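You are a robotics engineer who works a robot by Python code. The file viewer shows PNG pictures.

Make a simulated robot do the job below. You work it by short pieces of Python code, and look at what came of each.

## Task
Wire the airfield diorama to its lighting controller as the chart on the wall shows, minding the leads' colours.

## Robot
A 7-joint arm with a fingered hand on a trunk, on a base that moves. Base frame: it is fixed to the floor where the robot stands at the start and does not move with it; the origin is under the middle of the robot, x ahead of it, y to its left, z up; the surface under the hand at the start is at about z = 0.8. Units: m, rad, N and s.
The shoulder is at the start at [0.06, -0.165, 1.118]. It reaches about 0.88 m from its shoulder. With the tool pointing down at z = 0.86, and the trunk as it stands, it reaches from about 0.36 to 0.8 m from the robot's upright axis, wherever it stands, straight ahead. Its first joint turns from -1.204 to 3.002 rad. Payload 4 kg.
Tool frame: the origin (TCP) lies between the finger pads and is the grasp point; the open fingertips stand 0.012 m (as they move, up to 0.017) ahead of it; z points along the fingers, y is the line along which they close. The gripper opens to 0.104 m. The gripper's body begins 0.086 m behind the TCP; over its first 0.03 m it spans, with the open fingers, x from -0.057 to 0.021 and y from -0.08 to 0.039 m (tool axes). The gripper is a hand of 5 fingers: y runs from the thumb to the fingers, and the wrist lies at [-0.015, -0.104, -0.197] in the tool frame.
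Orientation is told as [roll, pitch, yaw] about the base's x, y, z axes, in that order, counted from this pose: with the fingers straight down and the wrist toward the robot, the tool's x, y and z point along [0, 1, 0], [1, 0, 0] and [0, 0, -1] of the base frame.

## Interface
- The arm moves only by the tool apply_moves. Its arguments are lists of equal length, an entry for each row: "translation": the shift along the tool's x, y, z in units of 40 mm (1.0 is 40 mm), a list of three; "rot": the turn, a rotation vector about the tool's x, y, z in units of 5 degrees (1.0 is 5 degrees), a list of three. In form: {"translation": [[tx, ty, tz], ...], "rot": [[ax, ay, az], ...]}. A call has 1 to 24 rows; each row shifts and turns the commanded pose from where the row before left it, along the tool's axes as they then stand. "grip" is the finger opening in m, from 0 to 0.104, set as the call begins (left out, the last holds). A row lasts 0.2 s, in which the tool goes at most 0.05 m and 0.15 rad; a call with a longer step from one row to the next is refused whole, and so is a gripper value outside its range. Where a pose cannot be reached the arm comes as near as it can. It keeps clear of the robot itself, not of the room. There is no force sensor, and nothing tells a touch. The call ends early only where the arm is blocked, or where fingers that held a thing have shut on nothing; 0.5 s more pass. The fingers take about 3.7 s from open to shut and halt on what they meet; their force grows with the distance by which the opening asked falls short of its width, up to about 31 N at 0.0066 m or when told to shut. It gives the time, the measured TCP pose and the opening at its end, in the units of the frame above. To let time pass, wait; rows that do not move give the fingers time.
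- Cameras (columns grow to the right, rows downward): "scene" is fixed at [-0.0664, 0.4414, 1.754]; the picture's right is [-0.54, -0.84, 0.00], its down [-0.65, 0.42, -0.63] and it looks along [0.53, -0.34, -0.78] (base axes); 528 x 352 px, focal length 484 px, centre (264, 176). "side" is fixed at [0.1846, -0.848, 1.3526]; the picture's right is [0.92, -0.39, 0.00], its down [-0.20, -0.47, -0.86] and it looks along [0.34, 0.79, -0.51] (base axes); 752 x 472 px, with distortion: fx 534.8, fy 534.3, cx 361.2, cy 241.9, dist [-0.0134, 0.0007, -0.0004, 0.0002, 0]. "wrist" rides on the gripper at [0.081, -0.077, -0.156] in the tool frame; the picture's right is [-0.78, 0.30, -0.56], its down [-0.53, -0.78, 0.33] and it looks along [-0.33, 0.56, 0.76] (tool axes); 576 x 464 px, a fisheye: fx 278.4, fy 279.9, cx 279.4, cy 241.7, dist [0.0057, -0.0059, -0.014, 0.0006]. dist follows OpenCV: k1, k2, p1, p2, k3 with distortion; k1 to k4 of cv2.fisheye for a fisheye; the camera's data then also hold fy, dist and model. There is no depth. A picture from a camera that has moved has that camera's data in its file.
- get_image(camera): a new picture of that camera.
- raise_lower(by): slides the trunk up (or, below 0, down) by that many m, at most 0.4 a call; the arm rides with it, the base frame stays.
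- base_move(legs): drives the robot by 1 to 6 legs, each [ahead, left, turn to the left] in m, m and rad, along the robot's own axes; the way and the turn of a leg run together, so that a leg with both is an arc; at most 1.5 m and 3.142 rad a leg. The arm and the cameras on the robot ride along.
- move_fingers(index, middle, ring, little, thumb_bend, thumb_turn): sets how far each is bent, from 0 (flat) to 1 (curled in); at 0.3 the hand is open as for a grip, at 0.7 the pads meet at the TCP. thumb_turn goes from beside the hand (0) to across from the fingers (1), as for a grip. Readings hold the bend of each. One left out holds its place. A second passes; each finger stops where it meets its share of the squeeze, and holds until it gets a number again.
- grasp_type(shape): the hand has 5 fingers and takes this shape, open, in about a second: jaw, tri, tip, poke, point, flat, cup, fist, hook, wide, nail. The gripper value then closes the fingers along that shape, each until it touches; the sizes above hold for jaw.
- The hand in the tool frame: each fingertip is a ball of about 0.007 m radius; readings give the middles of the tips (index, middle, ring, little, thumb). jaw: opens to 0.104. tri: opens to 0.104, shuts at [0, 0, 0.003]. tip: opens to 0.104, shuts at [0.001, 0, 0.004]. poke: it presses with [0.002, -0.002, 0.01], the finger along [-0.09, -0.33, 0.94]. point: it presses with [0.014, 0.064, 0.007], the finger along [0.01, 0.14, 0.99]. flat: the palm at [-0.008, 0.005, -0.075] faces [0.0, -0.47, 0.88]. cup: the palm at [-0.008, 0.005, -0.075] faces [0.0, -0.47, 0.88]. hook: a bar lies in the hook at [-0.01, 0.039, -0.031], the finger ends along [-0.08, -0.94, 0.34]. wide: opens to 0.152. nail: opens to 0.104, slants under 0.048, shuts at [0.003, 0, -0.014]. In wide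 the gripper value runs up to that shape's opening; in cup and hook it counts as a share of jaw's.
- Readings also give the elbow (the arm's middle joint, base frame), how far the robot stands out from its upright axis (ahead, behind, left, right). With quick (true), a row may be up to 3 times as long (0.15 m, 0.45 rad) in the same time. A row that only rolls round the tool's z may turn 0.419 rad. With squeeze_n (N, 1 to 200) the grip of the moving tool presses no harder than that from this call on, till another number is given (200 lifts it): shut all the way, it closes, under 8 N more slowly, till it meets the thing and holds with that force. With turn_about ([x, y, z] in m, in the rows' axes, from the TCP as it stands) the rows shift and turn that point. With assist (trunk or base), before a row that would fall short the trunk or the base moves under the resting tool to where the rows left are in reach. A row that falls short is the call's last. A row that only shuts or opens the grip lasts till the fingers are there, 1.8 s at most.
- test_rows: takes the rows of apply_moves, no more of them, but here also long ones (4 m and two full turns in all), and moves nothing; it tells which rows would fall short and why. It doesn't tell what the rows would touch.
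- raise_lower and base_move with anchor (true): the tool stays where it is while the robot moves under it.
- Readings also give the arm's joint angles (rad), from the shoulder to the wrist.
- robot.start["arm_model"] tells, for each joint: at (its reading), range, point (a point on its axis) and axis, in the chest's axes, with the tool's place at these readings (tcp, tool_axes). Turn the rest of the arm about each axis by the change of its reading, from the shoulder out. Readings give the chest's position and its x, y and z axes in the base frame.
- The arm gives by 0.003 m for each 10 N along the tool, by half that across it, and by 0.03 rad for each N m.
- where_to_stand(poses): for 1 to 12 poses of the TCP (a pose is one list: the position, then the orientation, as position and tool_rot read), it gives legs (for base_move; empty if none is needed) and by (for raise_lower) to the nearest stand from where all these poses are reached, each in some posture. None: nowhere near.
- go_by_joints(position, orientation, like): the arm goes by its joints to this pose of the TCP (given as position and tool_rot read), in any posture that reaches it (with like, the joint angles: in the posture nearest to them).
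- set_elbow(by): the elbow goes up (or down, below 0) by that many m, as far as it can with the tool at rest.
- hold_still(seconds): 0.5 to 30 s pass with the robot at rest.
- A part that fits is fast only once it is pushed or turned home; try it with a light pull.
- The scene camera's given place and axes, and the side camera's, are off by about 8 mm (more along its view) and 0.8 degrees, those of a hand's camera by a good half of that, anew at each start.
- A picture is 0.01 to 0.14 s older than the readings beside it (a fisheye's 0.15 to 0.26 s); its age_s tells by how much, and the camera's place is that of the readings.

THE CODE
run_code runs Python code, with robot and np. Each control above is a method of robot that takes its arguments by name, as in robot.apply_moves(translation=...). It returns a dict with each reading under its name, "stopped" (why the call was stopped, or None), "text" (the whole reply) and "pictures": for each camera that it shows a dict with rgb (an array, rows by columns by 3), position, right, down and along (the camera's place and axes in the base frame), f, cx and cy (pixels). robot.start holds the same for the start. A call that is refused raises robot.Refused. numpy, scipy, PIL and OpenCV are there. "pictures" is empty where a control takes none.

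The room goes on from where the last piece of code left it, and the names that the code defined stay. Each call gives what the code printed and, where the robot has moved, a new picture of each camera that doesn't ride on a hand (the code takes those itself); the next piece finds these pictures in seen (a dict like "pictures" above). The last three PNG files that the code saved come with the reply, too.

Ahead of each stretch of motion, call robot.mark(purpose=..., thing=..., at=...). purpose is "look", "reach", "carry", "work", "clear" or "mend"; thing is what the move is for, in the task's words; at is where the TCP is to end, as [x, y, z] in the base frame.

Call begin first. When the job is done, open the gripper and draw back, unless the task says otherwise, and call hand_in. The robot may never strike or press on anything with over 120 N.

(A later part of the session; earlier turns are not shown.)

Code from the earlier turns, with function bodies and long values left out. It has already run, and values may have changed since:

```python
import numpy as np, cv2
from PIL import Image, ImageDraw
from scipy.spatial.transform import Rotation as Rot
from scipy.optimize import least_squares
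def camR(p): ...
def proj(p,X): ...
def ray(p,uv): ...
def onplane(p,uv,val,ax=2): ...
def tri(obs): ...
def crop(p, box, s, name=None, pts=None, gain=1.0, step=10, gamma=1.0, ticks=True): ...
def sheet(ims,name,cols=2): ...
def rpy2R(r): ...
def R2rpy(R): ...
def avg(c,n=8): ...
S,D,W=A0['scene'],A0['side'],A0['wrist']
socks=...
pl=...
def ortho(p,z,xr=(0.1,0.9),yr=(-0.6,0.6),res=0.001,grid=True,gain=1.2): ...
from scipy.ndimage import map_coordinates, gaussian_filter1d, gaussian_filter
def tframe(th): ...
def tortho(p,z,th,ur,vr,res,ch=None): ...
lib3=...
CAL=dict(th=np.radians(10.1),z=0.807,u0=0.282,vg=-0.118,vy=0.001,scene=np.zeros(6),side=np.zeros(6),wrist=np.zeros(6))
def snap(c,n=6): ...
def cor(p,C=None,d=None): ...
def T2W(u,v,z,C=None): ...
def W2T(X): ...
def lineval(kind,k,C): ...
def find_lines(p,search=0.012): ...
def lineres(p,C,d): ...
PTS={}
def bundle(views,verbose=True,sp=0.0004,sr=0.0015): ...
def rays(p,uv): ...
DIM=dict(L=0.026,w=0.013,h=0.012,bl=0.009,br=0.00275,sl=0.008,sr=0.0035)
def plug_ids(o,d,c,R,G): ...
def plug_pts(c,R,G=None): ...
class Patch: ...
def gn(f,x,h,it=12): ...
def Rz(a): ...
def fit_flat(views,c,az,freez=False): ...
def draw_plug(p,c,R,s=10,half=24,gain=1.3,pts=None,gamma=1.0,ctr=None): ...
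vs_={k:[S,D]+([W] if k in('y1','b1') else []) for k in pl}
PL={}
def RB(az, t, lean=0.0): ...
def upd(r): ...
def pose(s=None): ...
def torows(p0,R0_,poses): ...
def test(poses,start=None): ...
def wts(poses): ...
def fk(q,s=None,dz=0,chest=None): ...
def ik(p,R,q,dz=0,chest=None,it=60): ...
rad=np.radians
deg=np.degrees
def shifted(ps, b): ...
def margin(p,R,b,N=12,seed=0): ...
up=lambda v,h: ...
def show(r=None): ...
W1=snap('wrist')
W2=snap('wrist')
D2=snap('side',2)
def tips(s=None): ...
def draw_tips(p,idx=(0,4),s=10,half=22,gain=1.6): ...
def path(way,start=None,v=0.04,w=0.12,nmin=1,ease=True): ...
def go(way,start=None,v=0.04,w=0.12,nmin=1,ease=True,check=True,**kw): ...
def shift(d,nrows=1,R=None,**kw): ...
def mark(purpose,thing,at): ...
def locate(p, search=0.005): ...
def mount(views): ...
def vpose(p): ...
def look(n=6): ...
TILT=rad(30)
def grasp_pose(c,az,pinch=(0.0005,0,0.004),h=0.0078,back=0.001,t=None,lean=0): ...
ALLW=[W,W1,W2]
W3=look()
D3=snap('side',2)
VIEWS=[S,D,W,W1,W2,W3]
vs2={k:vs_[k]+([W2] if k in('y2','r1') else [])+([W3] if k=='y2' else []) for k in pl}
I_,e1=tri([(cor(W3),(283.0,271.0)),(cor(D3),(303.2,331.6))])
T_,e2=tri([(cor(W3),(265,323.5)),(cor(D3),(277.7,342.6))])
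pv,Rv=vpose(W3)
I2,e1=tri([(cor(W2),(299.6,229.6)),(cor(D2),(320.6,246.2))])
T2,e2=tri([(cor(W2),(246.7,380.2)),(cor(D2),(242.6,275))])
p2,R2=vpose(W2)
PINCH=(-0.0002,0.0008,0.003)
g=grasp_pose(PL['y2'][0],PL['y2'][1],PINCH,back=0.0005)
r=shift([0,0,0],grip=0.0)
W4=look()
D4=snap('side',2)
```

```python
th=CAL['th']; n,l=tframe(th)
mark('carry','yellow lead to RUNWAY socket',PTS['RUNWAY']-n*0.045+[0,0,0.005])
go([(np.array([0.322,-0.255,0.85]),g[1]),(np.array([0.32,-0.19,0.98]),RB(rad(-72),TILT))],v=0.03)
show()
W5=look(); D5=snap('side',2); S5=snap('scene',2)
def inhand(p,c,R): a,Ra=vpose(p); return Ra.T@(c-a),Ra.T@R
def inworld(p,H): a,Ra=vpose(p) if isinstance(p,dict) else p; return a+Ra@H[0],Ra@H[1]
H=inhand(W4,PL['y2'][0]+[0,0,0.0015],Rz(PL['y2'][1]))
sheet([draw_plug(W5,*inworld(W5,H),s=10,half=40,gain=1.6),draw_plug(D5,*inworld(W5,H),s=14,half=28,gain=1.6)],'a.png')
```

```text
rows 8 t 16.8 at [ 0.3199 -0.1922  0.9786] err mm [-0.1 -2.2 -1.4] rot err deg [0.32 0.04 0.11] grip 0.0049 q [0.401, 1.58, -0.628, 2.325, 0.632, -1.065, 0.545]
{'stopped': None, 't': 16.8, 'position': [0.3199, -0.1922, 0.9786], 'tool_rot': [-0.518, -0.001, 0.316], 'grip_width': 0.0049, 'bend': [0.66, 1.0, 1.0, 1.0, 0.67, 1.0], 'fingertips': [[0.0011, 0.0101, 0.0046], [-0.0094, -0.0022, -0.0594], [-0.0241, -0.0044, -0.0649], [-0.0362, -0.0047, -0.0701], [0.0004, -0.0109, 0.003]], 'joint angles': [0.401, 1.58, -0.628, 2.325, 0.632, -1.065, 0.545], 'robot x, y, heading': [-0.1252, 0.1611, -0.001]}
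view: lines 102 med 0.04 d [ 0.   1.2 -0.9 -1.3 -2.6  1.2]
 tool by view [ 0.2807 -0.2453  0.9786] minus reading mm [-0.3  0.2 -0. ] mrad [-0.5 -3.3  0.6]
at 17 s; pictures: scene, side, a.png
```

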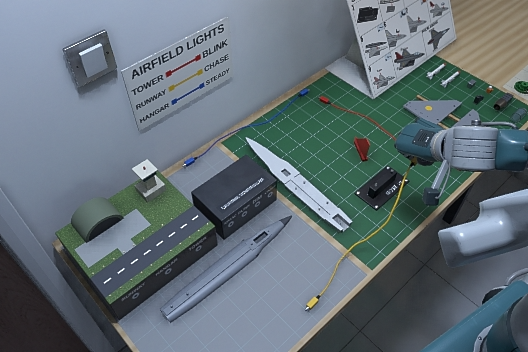

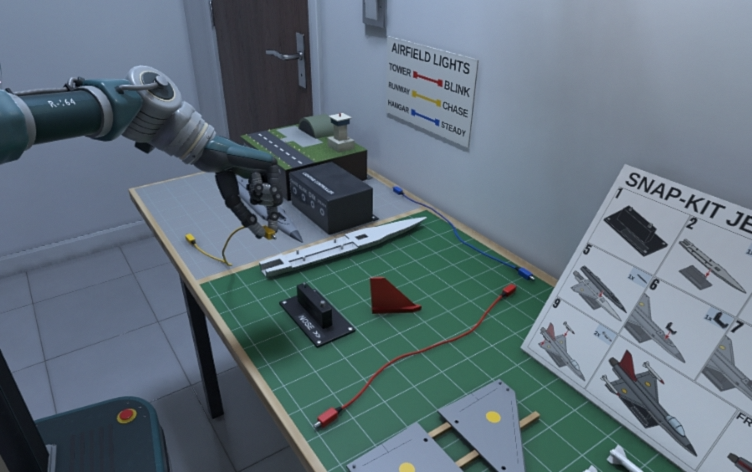

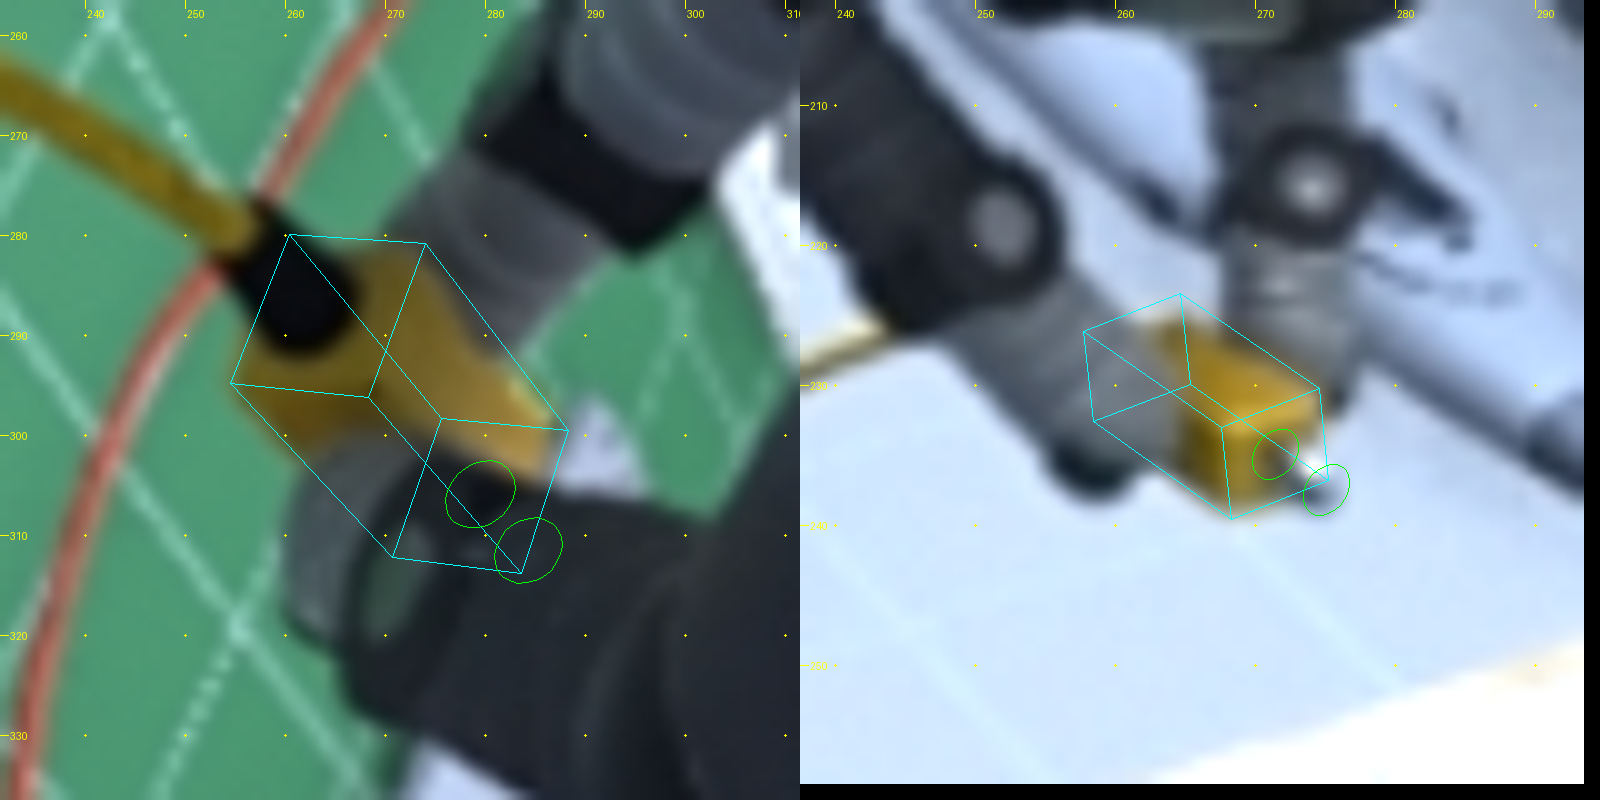

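```python
lib7=r'''
def capmask(p,caps,grow=0.0):
    q=cor(p); H_,W_=p['rgb'].shape[:2]; m=np.zeros((H_,W_),bool)
    uv=proj(q,[c[0] for c in caps]+[c[1] for c in caps]); x0,y0=np.maximum(uv.min(0).astype(int)-25,0); x1,y1=np.minimum(uv.max(0).astype(int)+25,[W_,H_])
    X,Y=np.meshgrid(np.arange(x0,x1),np.arange(y0,y1)); d=rays(q,np.stack([X.ravel(),Y.ravel()],1).astype(float)); o=q['position']; mm=np.zeros(len(d),bool)
    for a,b,r in caps:
        for s in np.linspace(0,1,14):
            c=a+(b-a)*s-o; mm|=np.linalg.norm(np.cross(d,c),axis=1)<r+grow
    m[y0:y1,x0:x1]=mm.reshape(X.shape); return m
def polymask(p,poly):
    m=np.zeros(p['rgb'].shape[:2],np.uint8); cv2.fillPoly(m,[np.round(np.array(poly)).astype(np.int32)],1); return m>0
THUMBPOLY=[(257,305),(262,300.5),(268,298),(274,299),(280,301.5),(286,304),(305,305),(305,340),(255,340)]
class HPatch(Patch):
    def __init__(s,p,c,R,mask=None,margin=3):
        Patch.__init__(s,p,c,R,margin=margin,ss=4,mask=mask)
        ids=plug_ids(s.o,s.d,c,R,DIM).reshape(s.sh); h,w=s.I.shape[:2]
        fg=(ids>0).reshape(h,s.ss,w,s.ss).mean((1,3))>0.2; k=5 if p['cam']=='wrist' else 3
        fg=cv2.dilate(fg.astype(np.uint8),cv2.getStructuringElement(cv2.MORPH_ELLIPSE,(k,k)))
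        if mask is not None: x0,y0,x1,y1=s.box; fg=np.maximum(fg,mask[y0:y1,x0:x1].astype(np.uint8))
        from scipy.ndimage import distance_transform_edt
        ii=distance_transform_edt(fg,return_distances=False,return_indices=True); s.bg=cv2.GaussianBlur(s.I[ii[0],ii[1]],(0,0),0.7)
    def model(s,c,R,G):
        ids=plug_ids(s.o,s.d,c,R,G).reshape(s.sh); h,w=s.I.shape[:2]; B=[]
        for k in range(10):
            m=cv2.GaussianBlur((ids==k).astype(np.float32),(0,0),s.sig*s.ss); B.append(m.reshape(h,s.ss,w,s.ss).mean((1,3)))
        b0=B[0][...,None]*s.bg; B=np.stack(B[1:],-1); A=B[s.m]; y=(s.I-b0)[s.m]
        co=np.linalg.solve(A.T@A+0.02*np.eye(9),A.T@y+0.02*s.I[s.m].mean(0)[None]); return B@co+b0
    def res(s,c,R,G):
        e=(s.model(c,R,G)-s.I)[s.m]; lum=e.mean(1,keepdims=True); e=np.concatenate([lum*1.2,(e-lum)*1.5],1).ravel()/8
        return np.sign(e)*np.sqrt(2*np.log1p(e*e/2))
def thumbcaps(a,Ra): return [(a+Ra@np.array([0,-0.0098,0.002]),a+Ra@np.array([0,-0.0215,-0.014]),0.0078),(a+Ra@np.array([0,-0.0215,-0.014]),a+Ra@np.array([0,-0.037,-0.045]),0.009)]
def fit_hand(pw,others,H0,poly=None,prior=(0.0015,0.1),reps=2,name='a.png',gain=1.7):
    a,Ra=vpose(pw); c0,R0_=inworld(pw,H0); x=np.zeros(6)
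    mk=[polymask(pw,poly or THUMBPOLY)]+[capmask(p,thumbcaps(a,Ra),0.0003) for p in others]
    un=lambda x:(c0+R0_@x[:3],R0_@Rot.from_rotvec(x[3:]).as_matrix())
    for rep in range(reps):
        ps=[HPatch(p,*un(x),mask=m) for p,m in zip([pw]+others,mk)]
        f=lambda x:np.concatenate([q.res(*un(x),DIM) for q in ps]+[3*x[:3]/prior[0],3*x[3:]/prior[1]])
        x,e,sd=gn(f,x,[.0002]*3+[.015]*3)
    c,R=un(x); Hn=inhand(pw,c,R); Rn=Ra@RB(0,TILT).T
    tip=c+R[:,0]*(DIM['L']/2+DIM['bl'])
    print('in hand (fwd,left,up) mm: centre',(Rn.T@(c-a)*1000).round(2),'tip',(Rn.T@(tip-a)*1000).round(2),'roll,pitch(down),yaw',deg(Rot.from_matrix(Rn.T@R).as_euler('xyz')).round(1),'rms %.2f'%e)
    if name:
        ims=[draw_plug(p,c,R,s=12 if p['cam']=='wrist' else 20,half=25 if p['cam']=='wrist' else 15,gain=gain) for p in [pw]+others]
        sheet(ims,name,len(ims))
    return Hn
'''
exec(lib7); open('lib7.py','w').write(lib7)
H4=fit_hand(W4,[D4],H,poly=[(256,304),(261,300),(268,298),(274,299),(280,300),(286,302),(305,304),(305,340),(255,340)],name='a.png',reps=3)
H5=fit_hand(W5,[D5],H,name='b.png',reps=3)
_=fit_hand(W5,[],H,name=None,reps=3)
```

```text
in hand (fwd,left,up) mm: centre [ 5.    0.67 -5.89] tip [26.98  0.02 -5.32] roll,pitch(down),yaw [-1.8 -1.5 -1.7] rms 0.52
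in hand (fwd,left,up) mm: centre [ 4.76 -0.46 -5.51] tip [26.68 -1.33 -3.97] roll,pitch(down),yaw [-7.6 -4.  -2.3] rms 0.65
in hand (fwd,left,up) mm: centre [ 4.25 -0.46 -5.43] tip [26.23 -0.85 -4.59] roll,pitch(down),yaw [-2.4 -2.2 -1. ] rms 0.64
at 17 s; pictures: a.png, b.png
```

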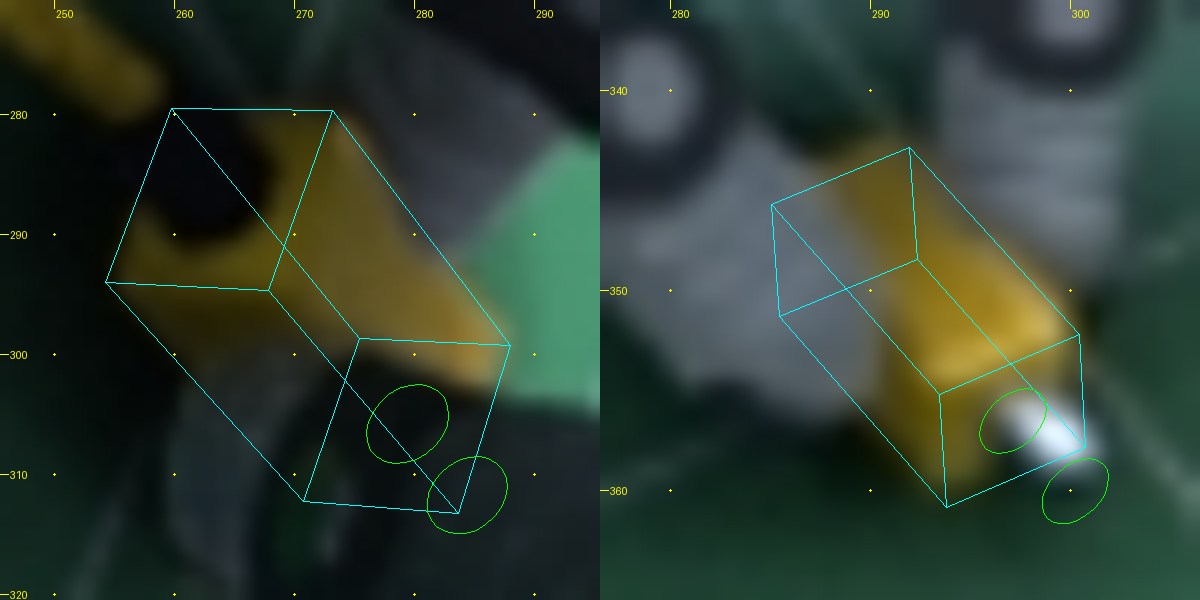

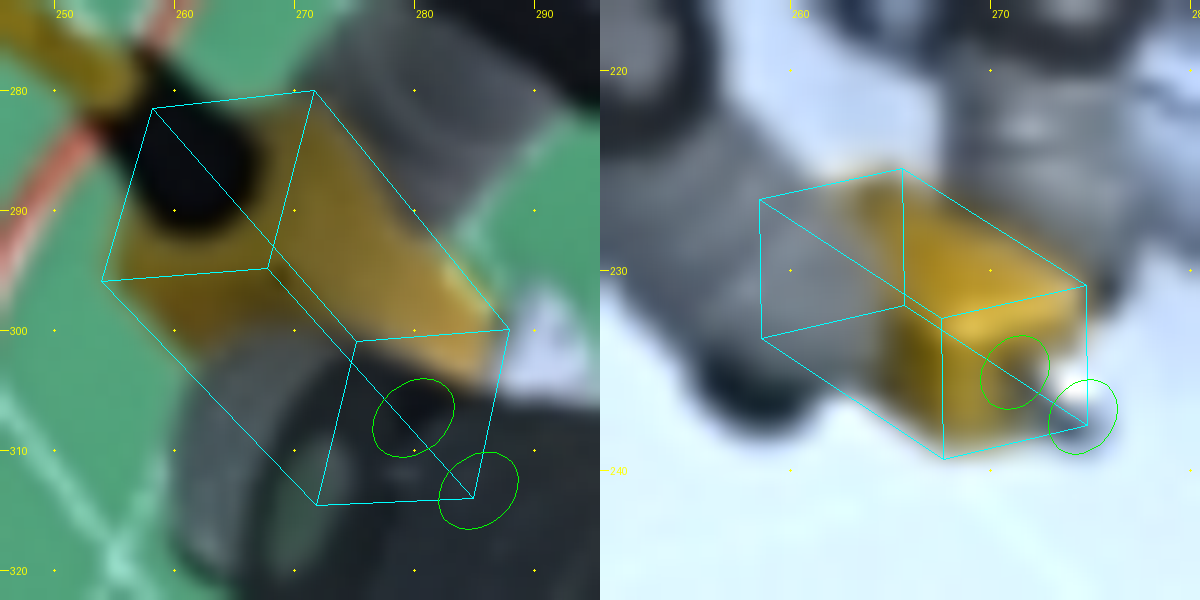

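```python
lib8=r'''
from scipy.spatial import ConvexHull
GE=dict(L=0.026,w=0.012,h=0.011,rr=0.0013,bl=0.0092,br=0.00275,sl=0.0098,s0=0.0039,s1=0.003,cr=0.002)
_k=np.arange(120)+.5; _SP=np.stack([np.sqrt(1-(1-_k/60)**2)*np.cos(_k*2.39996),np.sqrt(1-(1-_k/60)**2)*np.sin(_k*2.39996),1-_k/60],1)
_A=np.linspace(0,2*np.pi,40,endpoint=False)
def _circ(x,r): return np.stack([_A*0+x,r*np.cos(_A),r*np.sin(_A)],1)
def parts(G):
    hs=np.array([G['L'],G['w'],G['h']])/2; cs=np.array([[a,b,e] for a in(-1,1) for b in(-1,1) for e in(-1,1)])*(hs-G['rr'])
    return [(cs[:,None]+_SP[None]*G['rr']).reshape(-1,3),np.concatenate([_circ(-hs[0],G['s0']),_circ(-hs[0]-G['sl'],G['s1'])]),
            np.concatenate([_circ(hs[0],G['br']),_circ(hs[0]+G['bl'],G['br'])]),np.concatenate([_circ(-hs[0]-G['sl'],G['cr']),_circ(-hs[0]-G['sl']-0.003,G['cr'])])]
def edges(p,c,R,G,mask=None,rng=2.0):
    q=cor(p); UV=[proj(q,P_@R.T+c) for P_ in parts(G)]; HU=[ConvexHull(u) for u in UV]
    cab=ConvexHull(proj(q,np.concatenate([_circ(-G['L']/2-G['sl'],G['cr']),_circ(-0.05,G['cr'])])@R.T+c))
    sd=lambda h,x:(h.equations[:,:2]@x+h.equations[:,2]).max()
    rear=(R.T@(q['position']-c))[0]<0; ax=np.diff(proj(q,[c,c+R[:,0]*0.01]),axis=0)[0]; ax/=np.linalg.norm(ax)
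    I=p.setdefault('sm',cv2.GaussianBlur(p['rgb'].astype(np.float32),(0,0),0.5)); out=[]; s=np.arange(-rng-.25,rng+.26,0.25); wr=p['cam']=='wrist'; mg=1.8 if wr else 1.0
    for k,(u,h) in enumerate(zip(UV,HU)):
        if k==3 and not(rear and wr): continue
        V=u[h.vertices]; V=np.vstack([V,V[:1]]); cl=np.concatenate([[0],np.cumsum(np.linalg.norm(np.diff(V,axis=0),axis=1))])
        at=lambda t:np.array([np.interp(t%cl[-1],cl,V[:,0]),np.interp(t%cl[-1],cl,V[:,1])])
        for t in np.arange(0,cl[-1],1.0):
            x=at(t); tg=at(t+.3)-at(t-.3); tg/=np.linalg.norm(tg); nn=np.array([tg[1],-tg[0]])
            if k==0 and (sd(HU[1],x)<mg or sd(HU[2],x)<mg and not rear or sd(cab,x)<mg): continue
            if k==1 and (sd(cab,x)<mg+.5 or (not rear and sd(HU[0],x)<mg) or abs(sd(HU[0],x))<1.2): continue
            if k==2 and ((rear and sd(HU[0],x)<mg) or sd(HU[0],x)<1.0): continue
            if k==3 and (nn@ax<0.2): continue
            if mask is not None and any(mask[int(round(y[1])),int(round(y[0]))] for y in(x,x+nn*1.5,x-nn*1.5)): continue
            pts=x+s[:,None]*nn; pr=np.stack([map_coordinates(I[...,i],[pts[:,1],pts[:,0]],order=1) for i in range(3)],1)
            g=np.linalg.norm(gaussian_filter1d(pr,1.6,axis=0,order=1,mode='nearest'),axis=1)*4
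            pts2=x+np.arange(-rng-2.25,rng+2.26,0.25)[:,None]*nn; pr=np.stack([map_coordinates(I[...,i],[pts2[:,1],pts2[:,0]],order=1) for i in range(3)],1)
            g=np.linalg.norm(gaussian_filter1d(pr,1.6,axis=0,order=1),axis=1)[8:-8]*4
            i=np.argmax(g)
            if i in(0,len(g)-1) or g[i]<3: continue
            o=s[i]+0.25*0.5*(g[i-1]-g[i+1])/(g[i-1]-2*g[i]+g[i+1])
            out.append((k,*(x+o*nn),*nn,min(1,g[i]/8)*(0.5 if k==2 else 1)))
    return np.array(out).reshape(-1,6)
def eres(p,E,c,R,G):
    q=cor(p); r=np.zeros(len(E))
    for k,P_ in enumerate(parts(G)):
        m=E[:,0]==k
        if m.any(): r[m]=((E[m,1:3]*E[m,3:5]).sum(1)-(proj(q,P_@R.T+c)@E[m,3:5].T).max(0))*E[m,5]
    r=r/0.3; return np.sign(r)*np.sqrt(2*np.log1p(r*r/2))/1.6
def draw_e(p,c,R,E=None,gain=1.7,half=None,pts=None,size=600,gamma=1.0):
    q=cor(p); half=half or (25 if p['cam']=='wrist' else 15); s=size//(2*half); m=proj(q,c)[0]; x0,y0=int(m[0])-half,int(m[1])-half
    im=crop(p,(x0,y0,x0+2*half,y0+2*half),s,gain=gain,gamma=gamma,pts=None if pts is None else proj(q,pts)); d=ImageDraw.Draw(im)
    for P_ in parts(GE):
        u=proj(q,P_@R.T+c); V=(u[ConvexHull(u).vertices]-[x0-.5,y0-.5])*s; d.line([tuple(v) for v in V]+[tuple(V[0])],fill=(0,255,255))
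    if E is not None:
        for v in (E[:,1:3]-[x0-.5,y0-.5])*s: d.ellipse([v[0]-1.5,v[1]-1.5,v[0]+1.5,v[1]+1.5],fill=(255,0,255))
    return im
def fit_e(views,c0,R0_,masks=None,pt=(0.003,)*3,pr=(0.15,)*3,rngs=(3,2,1.5)):
    masks=masks or [None]*len(views); x=np.zeros(6); un=lambda x:(c0+R0_@x[:3],R0_@Rot.from_rotvec(x[3:]).as_matrix())
    for rg in rngs:
        Es=[edges(p,*un(x),GE,m,rg if p['cam']=='wrist' else min(rg,1.5)) for p,m in zip(views,masks)]
        s=least_squares(lambda x:np.concatenate([eres(p,E,*un(x),GE) for p,E in zip(views,Es)]+[x[:3]/np.array(pt),x[3:]/np.array(pr)]),x,x_scale=[.001]*3+[.05]*3); x=s.x
    return (*un(x),Es,np.sqrt(np.diag(np.linalg.inv(s.jac.T@s.jac))))
def tipof(c,R): return c+R[:,0]*(GE['L']/2+GE['bl'])
def handmask(p,a,Ra):
    ix=a+Ra@np.array([0.001,0.0112,0.0035])
    return capmask(p,thumbcaps(a,Ra),0.0005)|capmask(p,[(ix+Ra@np.array([0,-0.005,0.001]),)*2+(0.003,)])
def fit_h(pw,others,H0,name='a.png',gain=1.7,pt=(0.0015,0.001,0.002),**kw):
    a,Ra=vpose(pw); vs=[pw]+others
    c,R,Es,sd=fit_e(vs,*inworld(pw,H0),[handmask(p,a,Ra) for p in vs],pt=pt,**kw); Rn=Ra@RB(0,TILT).T
    print('in hand (fwd,left,up) mm: centre',(Rn.T@(c-a)*1000).round(2),'tip',(Rn.T@(tipof(c,R)-a)*1000).round(2),'roll,pitch(down),yaw',deg(Rot.from_matrix(Rn.T@R).as_euler('xyz')).round(1),'sd',(sd[:3]*1000).round(2),deg(sd[3:]).round(1),[len(E) for E in Es])
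    if name: sheet([draw_e(p,c,R,E,gain) for p,E in zip(vs,Es)],name,len(vs))
    return inhand(pw,c,R)
'''
exec(lib8); open('lib8.py','w').write(lib8)
sets={'y2':[W3,W2,D],'r1':[W2,D,W5],'y1':[W,D,W1]}
st={k:(np.array([*PL[k][0][:2],CAL['z']+0.0055]),PL[k][1]) for k in sets}
keys=['L','w','h','rr','bl','sl','s0','s1','cr']
for rep in range(3):
    Es={k:[edges(p,st[k][0],Rz(st[k][1]),GE,None,1.5) for p in sets[k]] for k in sets}
    x0=np.array([GE[k] for k in keys]+[v for k in sets for v in (*st[k][0],st[k][1])])
    def f(x):
        G=dict(GE); G.update(zip(keys,x)); r=[(x[:9]-x0[:9])/0.0007]
        for i,k in enumerate(sets):
            y=x[9+4*i:13+4*i]; r+=[eres(p,E,y[:3],Rz(y[3]),G) for p,E in zip(sets[k],Es[k])]
        return np.concatenate(r)
    x=least_squares(f,x0,x_scale=0.001).x; GE.update(zip(keys,x))
    for i,k in enumerate(sets): y=x[9+4*i:13+4*i]; st[k]=(y[:3],y[3])
    print((x[:9]*1000).round(2),x[9:])
sheet([draw_e(p,st[k][0],Rz(st[k][1]),E) for k in('y2','r1') for p,E in zip(sets[k],Es[k])],'c.png',3)
H=inhand(W4,st['y2'][0]+[0,0,0.001],Rz(st['y2'][1]))
H4=fit_h(W4,[D4],H,'a.png'); _=fit_h(W4,[],H,None)
H5=fit_h(W5,[D5],H,'b.png'); _=fit_h(W5,[],H,None)
```

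```text
[25.4  11.91 11.75  1.56  8.53 10.18  3.5   2.98  1.25] [ 0.3244 -0.2695  0.8069 -1.339   0.3301 -0.4039  0.8072  3.5096  0.2329  0.1247  0.807   1.7836]
[25.25 11.96 12.05  1.87  8.05 10.37  3.24  3.23  1.24] [ 0.3244 -0.2696  0.807  -1.3352  0.3301 -0.4039  0.8072  3.4954  0.2328  0.1248  0.8069  1.7836]
[25.21 12.03 12.36  2.09  7.76 10.35  3.28  3.51  1.2 ] [ 0.3242 -0.2695  0.8071 -1.3402  0.3301 -0.4039  0.8072  3.496   0.2329  0.1247  0.8069  1.7836]
in hand (fwd,left,up) mm: centre [ 3.48  0.32 -5.02] tip [23.85  0.21 -5.03] roll,pitch(down),yaw [-5.8  0.  -0.3] sd [0.26 0.14 0.17] [1.5 0.5 0.5] [73, 26]
in hand (fwd,left,up) mm: centre [ 2.79  0.02 -4.61] tip [23.17 -0.01 -4.75] roll,pitch(down),yaw [-3.7  0.4 -0.1] sd [0.89 0.47 0.59] [1.7 0.6 0.6] [74]
in hand (fwd,left,up) mm: centre [ 5.09 -0.19 -5.56] tip [25.4  -1.02 -4.19] roll,pitch(down),yaw [-7.9 -3.9 -2.3] sd [0.29 0.17 0.18] [1.9 0.6 0.6] [81, 23]
in hand (fwd,left,up) mm: centre [ 5.1  -0.21 -5.58] tip [25.41 -1.03 -4.18] roll,pitch(down),yaw [-10.   -3.9  -2.3] sd [0.92 0.49 0.62] [2.2 0.6 0.8] [81]
at 17 s; pictures: c.png, a.png, b.png
```

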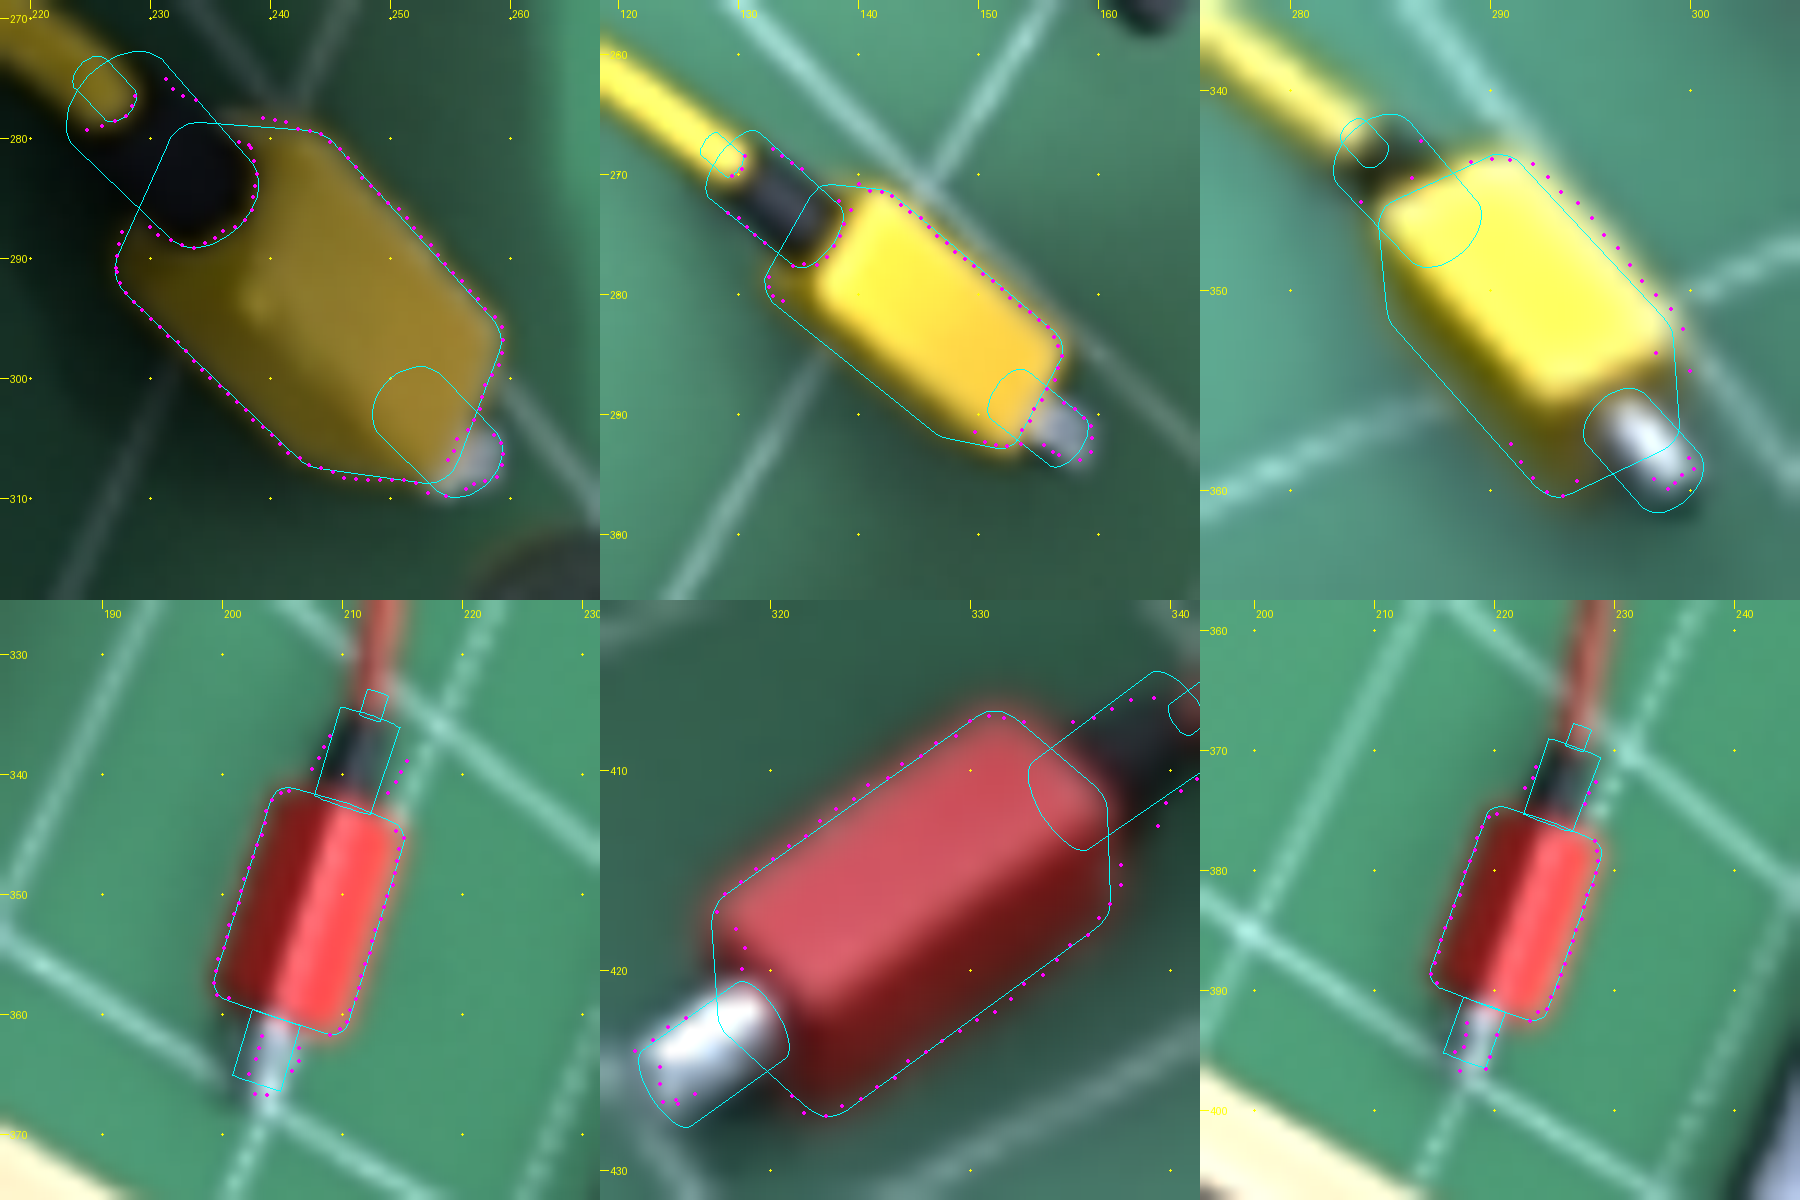

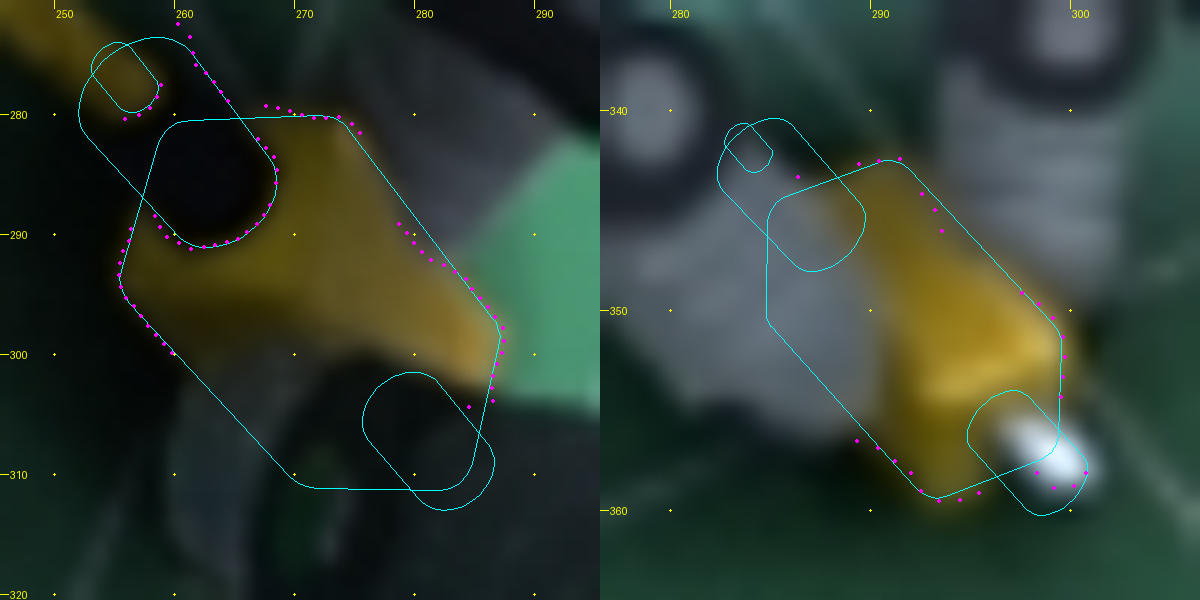

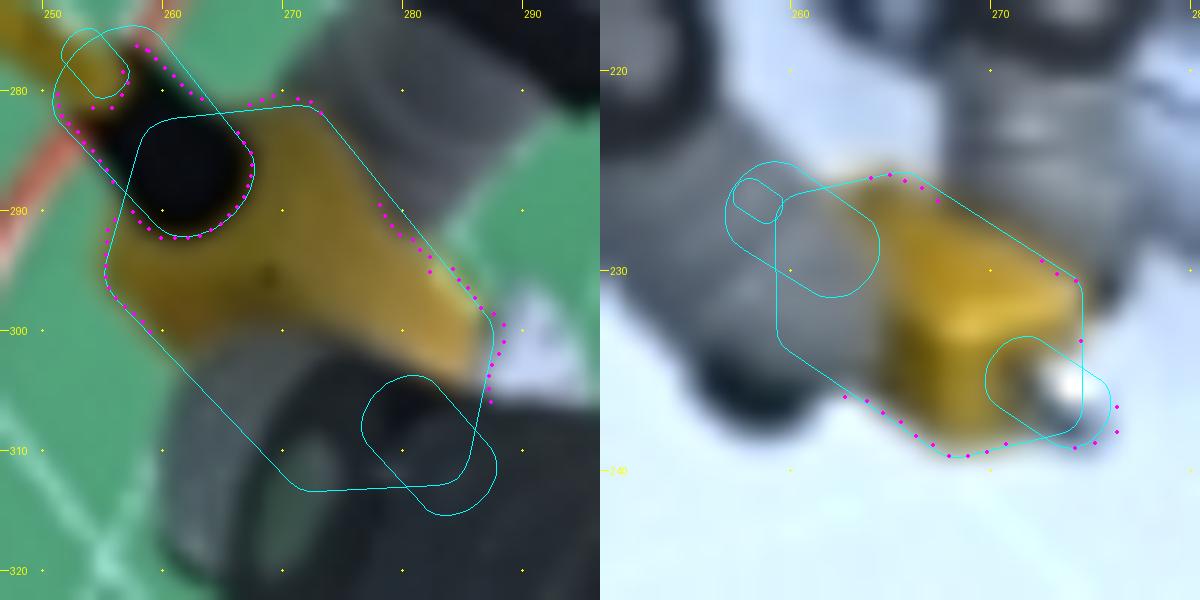

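```python
GE.update(L=0.0252,w=0.0121,h=0.0121,rr=0.0018,bl=0.009,sl=0.0105,s0=0.0034,s1=0.003,cr=0.0017)
DIM.update(L=0.025,w=0.0115,h=0.0115,bl=0.009)
COL={'y':np.array([1,0,-1.]),'r':np.array([1,-.5,-.5]),'b':np.array([-.6,-.4,1.])}; CUR=['y']
src=lib8.split('def edges')[1].split('def eres')[0]
src=src.replace("g=np.linalg.norm(gaussian_filter1d(pr,1.6,axis=0,order=1),axis=1)[8:-8]*4",
 "dg=gaussian_filter1d(pr,1.6,axis=0,order=1)[8:-8]*4\n            g=-dg@COL[CUR[0]] if k in(0,3) else ((dg@COL[CUR[0]] if sd(HU[0],x)<0 else dg.sum(1)/1.7) if k==1 else np.linalg.norm(dg,axis=1))")
exec('def edges'+src)
H4=fit_h(W4,[D4],H,None); H5=fit_h(W5,[D5],H,None)
way=[(np.array([0.345,-0.10,1.12]),RB(rad(-55),TILT)),(np.array([0.38,0.04,1.21]),RB(rad(-32),TILT)),(np.array([0.385,0.16,1.165]),RB(rad(-15),TILT)),(np.array([0.38,0.34,0.99]),RB(rad(5),TILT))]
go(way,v=0.038)
W6=look()
crop(W6,(0,0,576,464),3,'a.png',ticks=False,gain=1.2)
```

```text
in hand (fwd,left,up) mm: centre [ 3.75  0.58 -5.44] tip [25.35  0.42 -5.45] roll,pitch(down),yaw [-1.2  0.  -0.4] sd [0.29 0.15 0.19] [1.5 0.5 0.4] [72, 22]
in hand (fwd,left,up) mm: centre [ 3.97 -0.16 -5.82] tip [25.56 -0.31 -5.37] roll,pitch(down),yaw [-0.6 -1.2 -0.4] sd [0.31 0.16 0.19] [1.5 0.5 0.5] [79, 27]
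rows 21 t 21.8 at [0.3795 0.3391 0.9889] err mm [-0.5 -0.9 -1.1] rot err deg [-0.13  0.14 -0.4 ] grip 0.004 q [1.019, 0.215, -1.11, 1.819, 0.85, -1.204, -0.466]
view: lines 17 med 0.04 d [-0.5 -0.4  0.3 -1.   0.7  1.6]
 tool by view [0.4318 0.2659 0.9877] minus reading mm [-1.3 -1.3 -1.2] mrad [ 1.3 -0.1  2.8]
at 22 s; pictures: scene, side, a.png
```

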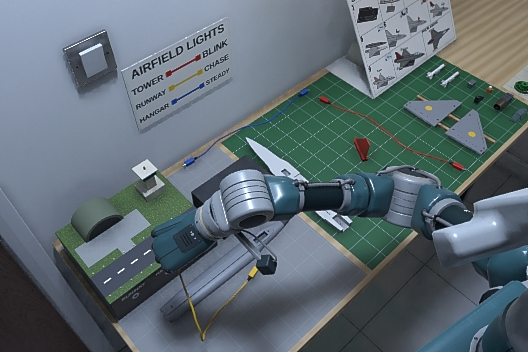

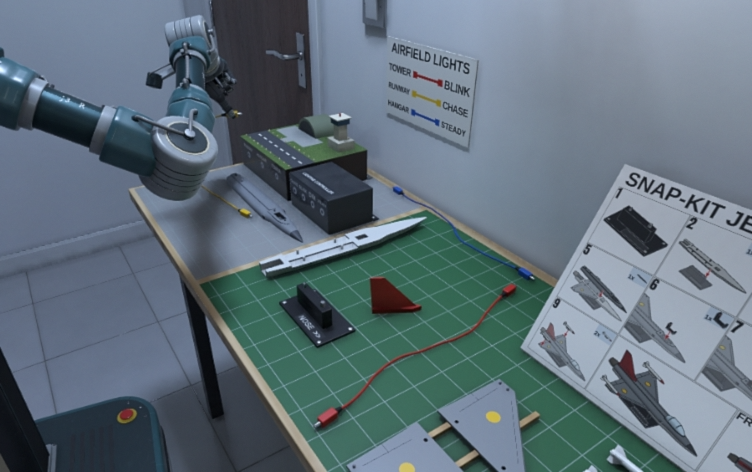

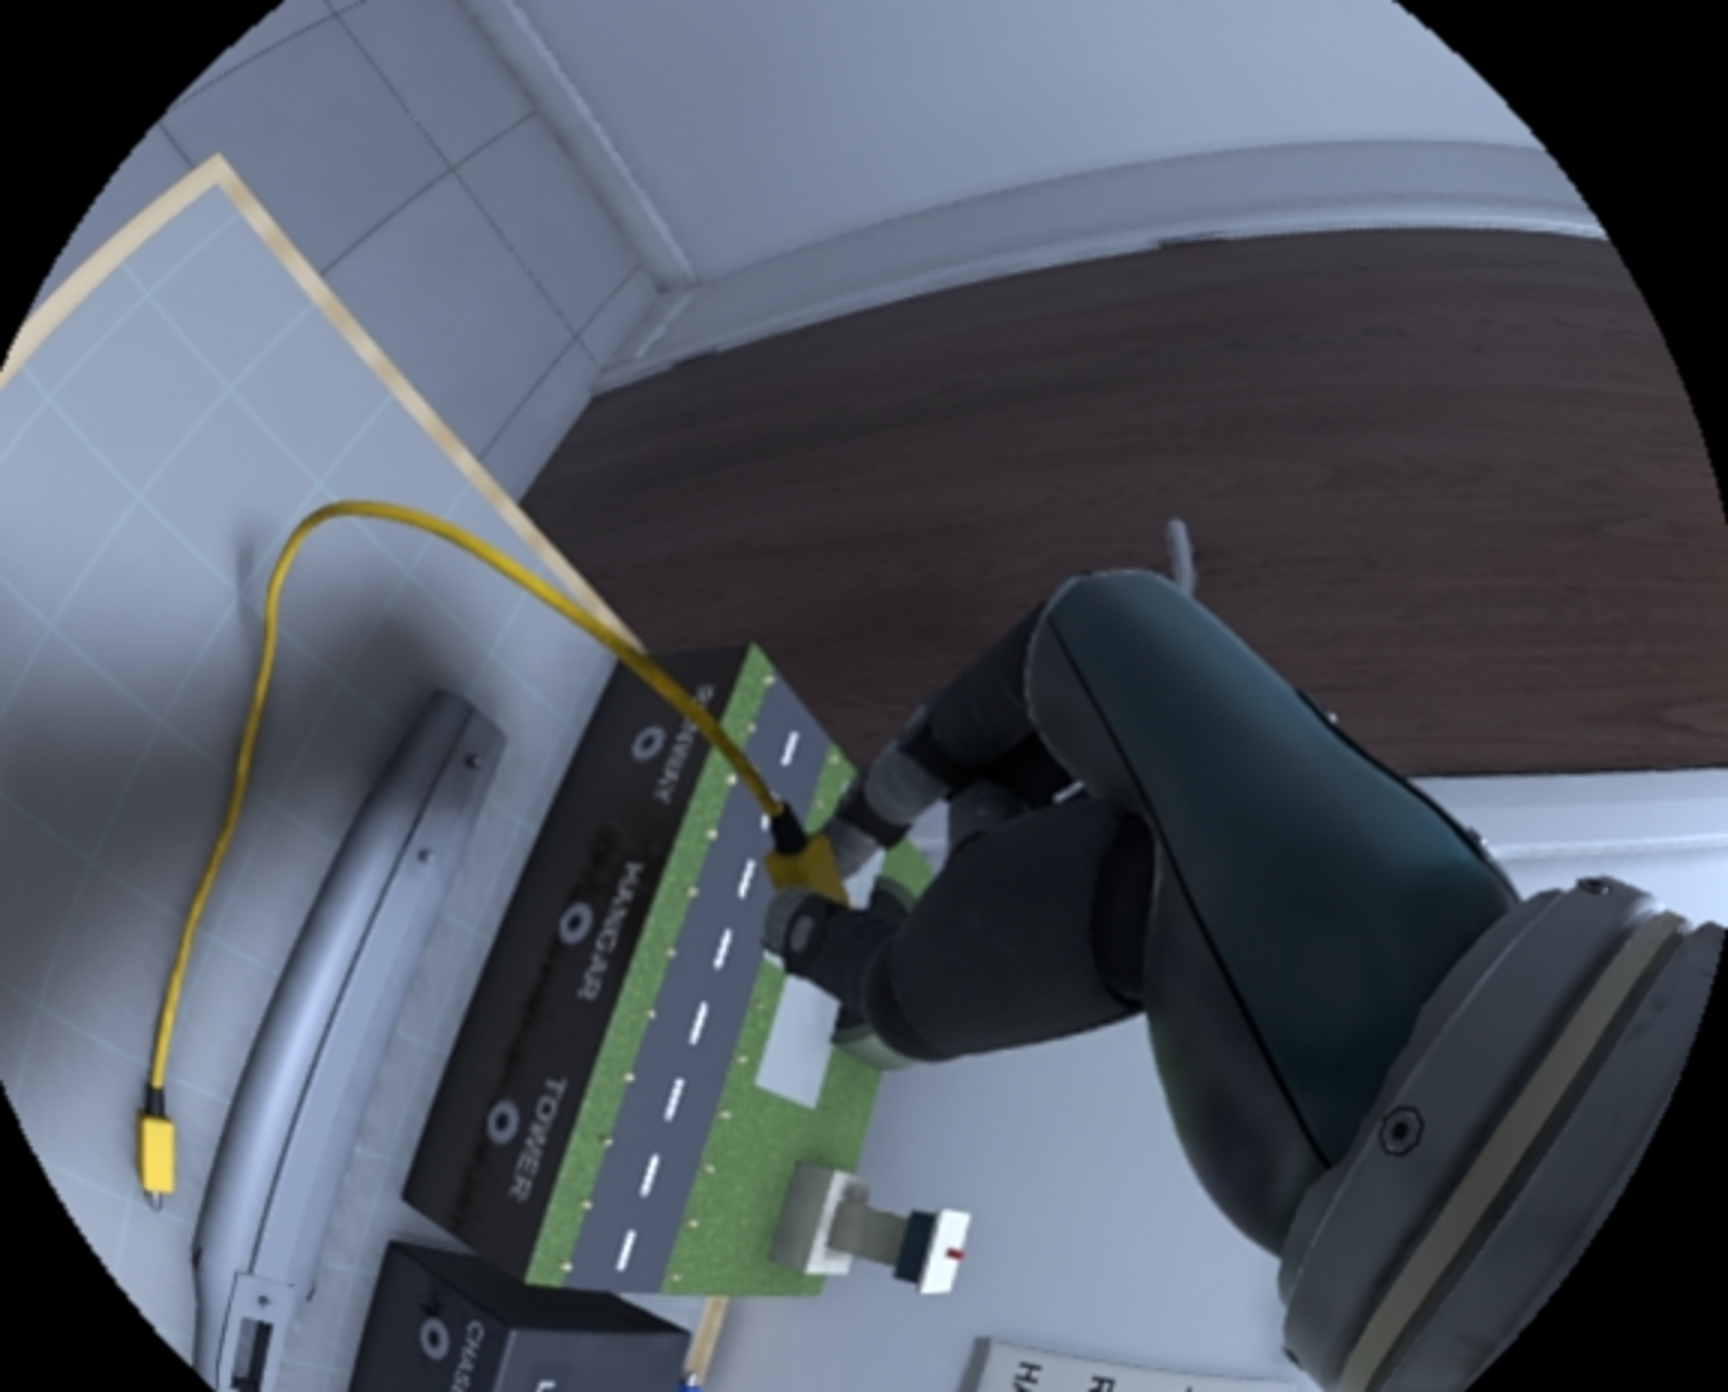

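```python
src=lib3.split('def find_lines')[1].split('def lineres')[0]
src=src.replace("if col=='y' and not (m[2]>m[0]+5 and m[1]>60 and np.ptp(np.percentile(loc[...,0],[2,98]))<0.2*m[0]): continue",
 "if col=='y' and not (m[2]>m[0]+3 and m[1]>35 and np.ptp(np.percentile(loc[...,0]-gaussian_filter(loc[...,0],(4,14),mode='nearest'),[1,99]))<0.12*m[0] and np.percentile(loc[...,2]-loc[...,0],1)>0): continue").replace("else 0.6)","else 0.4)")
exec('def find_lines'+src)
lib9=r'''
def face_img(p,X,half=0.011,res=0.0002):
    n,l=tframe(CAL['th']); s=np.arange(-half,half+1e-9,res); V,Z=np.meshgrid(-s,-s)
    uv=proj(cor(p),X+V.ravel()[:,None]*l+Z.ravel()[:,None]*np.array([0,0,1.]))
    if uv.min()<1 or uv[:,0].max()>p['rgb'].shape[1]-2 or uv[:,1].max()>p['rgb'].shape[0]-2: return None,V,Z
    return np.stack([map_coordinates(p['rgb'][...,i],[uv[:,1],uv[:,0]],order=3 if half<0.02 else 1) for i in range(3)],-1).reshape(*V.shape,3),V,Z
def find_socks(p,names=None,verbose=True):
    n,l=tframe(CAL['th']); p['pts']={}
    for k in names or socks:
        im,V,Z=face_img(p,PTS[k],res=0.0004)
        if im is None: continue
        g=im.mean(2); m=np.hypot(V,Z)<0.0098
        def f(x):
            r=np.hypot(V-x[0],Z-x[1])[m]; sg=lambda t:1/(1+np.exp(-t/0.0005))
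            A=np.stack([sg(x[2]-r)*sg(r-x[3]),sg(x[3]-r),r*0+1,V[m]*100,Z[m]*100],1); co=np.linalg.lstsq(A,g[m],rcond=None)[0]; f.co=co; return A@co-g[m]
        s=least_squares(f,[0,0,0.0068,0.003],x_scale=0.001); q=np.sqrt(np.mean(s.fun**2))/max(f.co[0],1e-3)
        if q<0.11 and 0.0058<s.x[2]<0.008:
            p['pts'][k]=proj(cor(p),PTS[k]+s.x[0]*l+[0,0,s.x[1]])[0]
            if verbose: print('  ',k,(s.x*1000).round(2),'q %.2f'%q)
def look(n=6,names=None):
    p=snap('wrist',n)
    if names: find_socks(p,names,False)
    locate(p); ALLW.append(p); a,R=vpose(p); b,R2=pose()
    print(' tool by view',W2T(a),'minus reading mm',(W2T(a-b)*1000).round(1),'mrad',(Rot.from_matrix(R@R2.T).as_rotvec()*1000).round(1),list(p.get('pts',{})))
    return p
'''
exec(lib9)
find_socks(W6); locate(W6)
find_socks(W1); locate(W1)
D6=snap('side',2)
VIEWS=[S,D,W,W1,W2,W3,W4,W5,W6]; bundle(VIEWS,sp=0.0006,sr=0.002)
for k in socks: print(k,PTS[k],W2T(PTS[k]))
H4=fit_h(W4,[D4],H4,None);H5=fit_h(W5,[D5],H5,None);H6=fit_h(W6,[D6],H5,'a.png')
sheet([Image.fromarray(np.clip(face_img(W6,PTS[k],res=0.00005)[0]*2,0,255).astype(np.uint8)) for k in('RUNWAY','HANGAR','TOWER')],'b.png',3)
```

```text
RUNWAY [ 0.04 -0.06  7.96  3.23] q 0.08
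   TOWER [-0.61  0.04  7.95  3.21] q 0.06
view: lines 27 med 0.05 d [-0.5 -0.1 -0.  -1.2  0.3  2.1]
view: lines 100 med 0.09 d [-0.1  0.1  0.1  1.3  0.4  1.4]
0 scene 156 line med 0.03 pts 7 max 0.16 d [0. 0. 0. 0. 0. 0.]
1 side 139 line med 0.03 pts 7 max 0.06 d [0. 0. 0. 0. 0. 0.]
2 wrist 105 line med 0.05 pts 0 max 0.00 d [ 0.3 -0.1 -0.5  0.5 -0.3  1. ]
3 wrist 100 line med 0.10 pts 0 max 0.00 d [-0.1  0.1 -0.   1.7  0.5  1. ]
4 wrist 113 line med 0.05 pts 0 max 0.00 d [-0.1 -0.7  0.5 -1.7 -0.  -3.4]
5 wrist 46 line med 0.06 pts 0 max 0.00 d [-0.8 -0.3  0.1  0.8  0.7 -0.9]
6 wrist 39 line med 0.04 pts 0 max 0.00 d [ 0.9  0.6  0.5  0.6 -1.3  0.5]
7 wrist 102 line med 0.05 pts 0 max 0.00 d [-0.1  0.6 -0.6 -0.9 -1.6  0.5]
8 wrist 27 line med 0.04 pts 2 max 0.07 d [-0.  -0.1 -0.  -1.  -0.5  1.2]
th 10.07 z 0.8024 u0 0.2831 vg -0.1193 vy 0.0002 sd [1.3  1.33 0.65 0.59 0.6 ]
scene [ 9.1 -0.8  1.2 -5.9 -2.9  2.6]
side [-0.1  0.8 -4.7 -2.5  2.4  0.7]
wrist [ 1.9 -1.6  2.6 -3.5 -1.4 -0.4]
sd wrist [1.07 0.61 1.03 1.21 0.88 1.11]
RUNWAY [0.4252 0.4261 0.8471] [0.4931 0.3453 0.8471]
HANGAR [0.4393 0.347  0.8471] [0.4932 0.2648 0.8471]
TOWER [0.4532 0.2683 0.8471] [0.4931 0.1849 0.8471]
CHASE [0.4691 0.179  0.8474] [0.4931 0.0942 0.8474]
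BLINK [0.4761 0.1396 0.8473] [0.4932 0.0542 0.8473]
DIM [0.4832 0.1004 0.8471] [0.4933 0.0144 0.8471]
STEADY [0.4899 0.0608 0.8474] [ 0.493  -0.0258  0.8474]
in hand (fwd,left,up) mm: centre [ 2.88  0.43 -4.39] tip [24.48  0.28 -4.37] roll,pitch(down),yaw [ 0.9 -0.  -0.4] sd [0.29 0.16 0.19] [1.5 0.5 0.5] [73, 22]
in hand (fwd,left,up) mm: centre [ 3.24 -0.23 -4.82] tip [24.83 -0.38 -4.3 ] roll,pitch(down),yaw [-1.5 -1.4 -0.4] sd [0.28 0.16 0.19] [1.5 0.5 0.5] [77, 27]
in hand (fwd,left,up) mm: centre [ 1.51 -1.95 -5.52] tip [22.93  0.11 -7.39] roll,pitch(down),yaw [-4.4  5.   5.5] sd [0.47 0.35 0.39] [4.  2.1 2.1] [20, 17]
at 22 s; pictures: a.png, b.png
```

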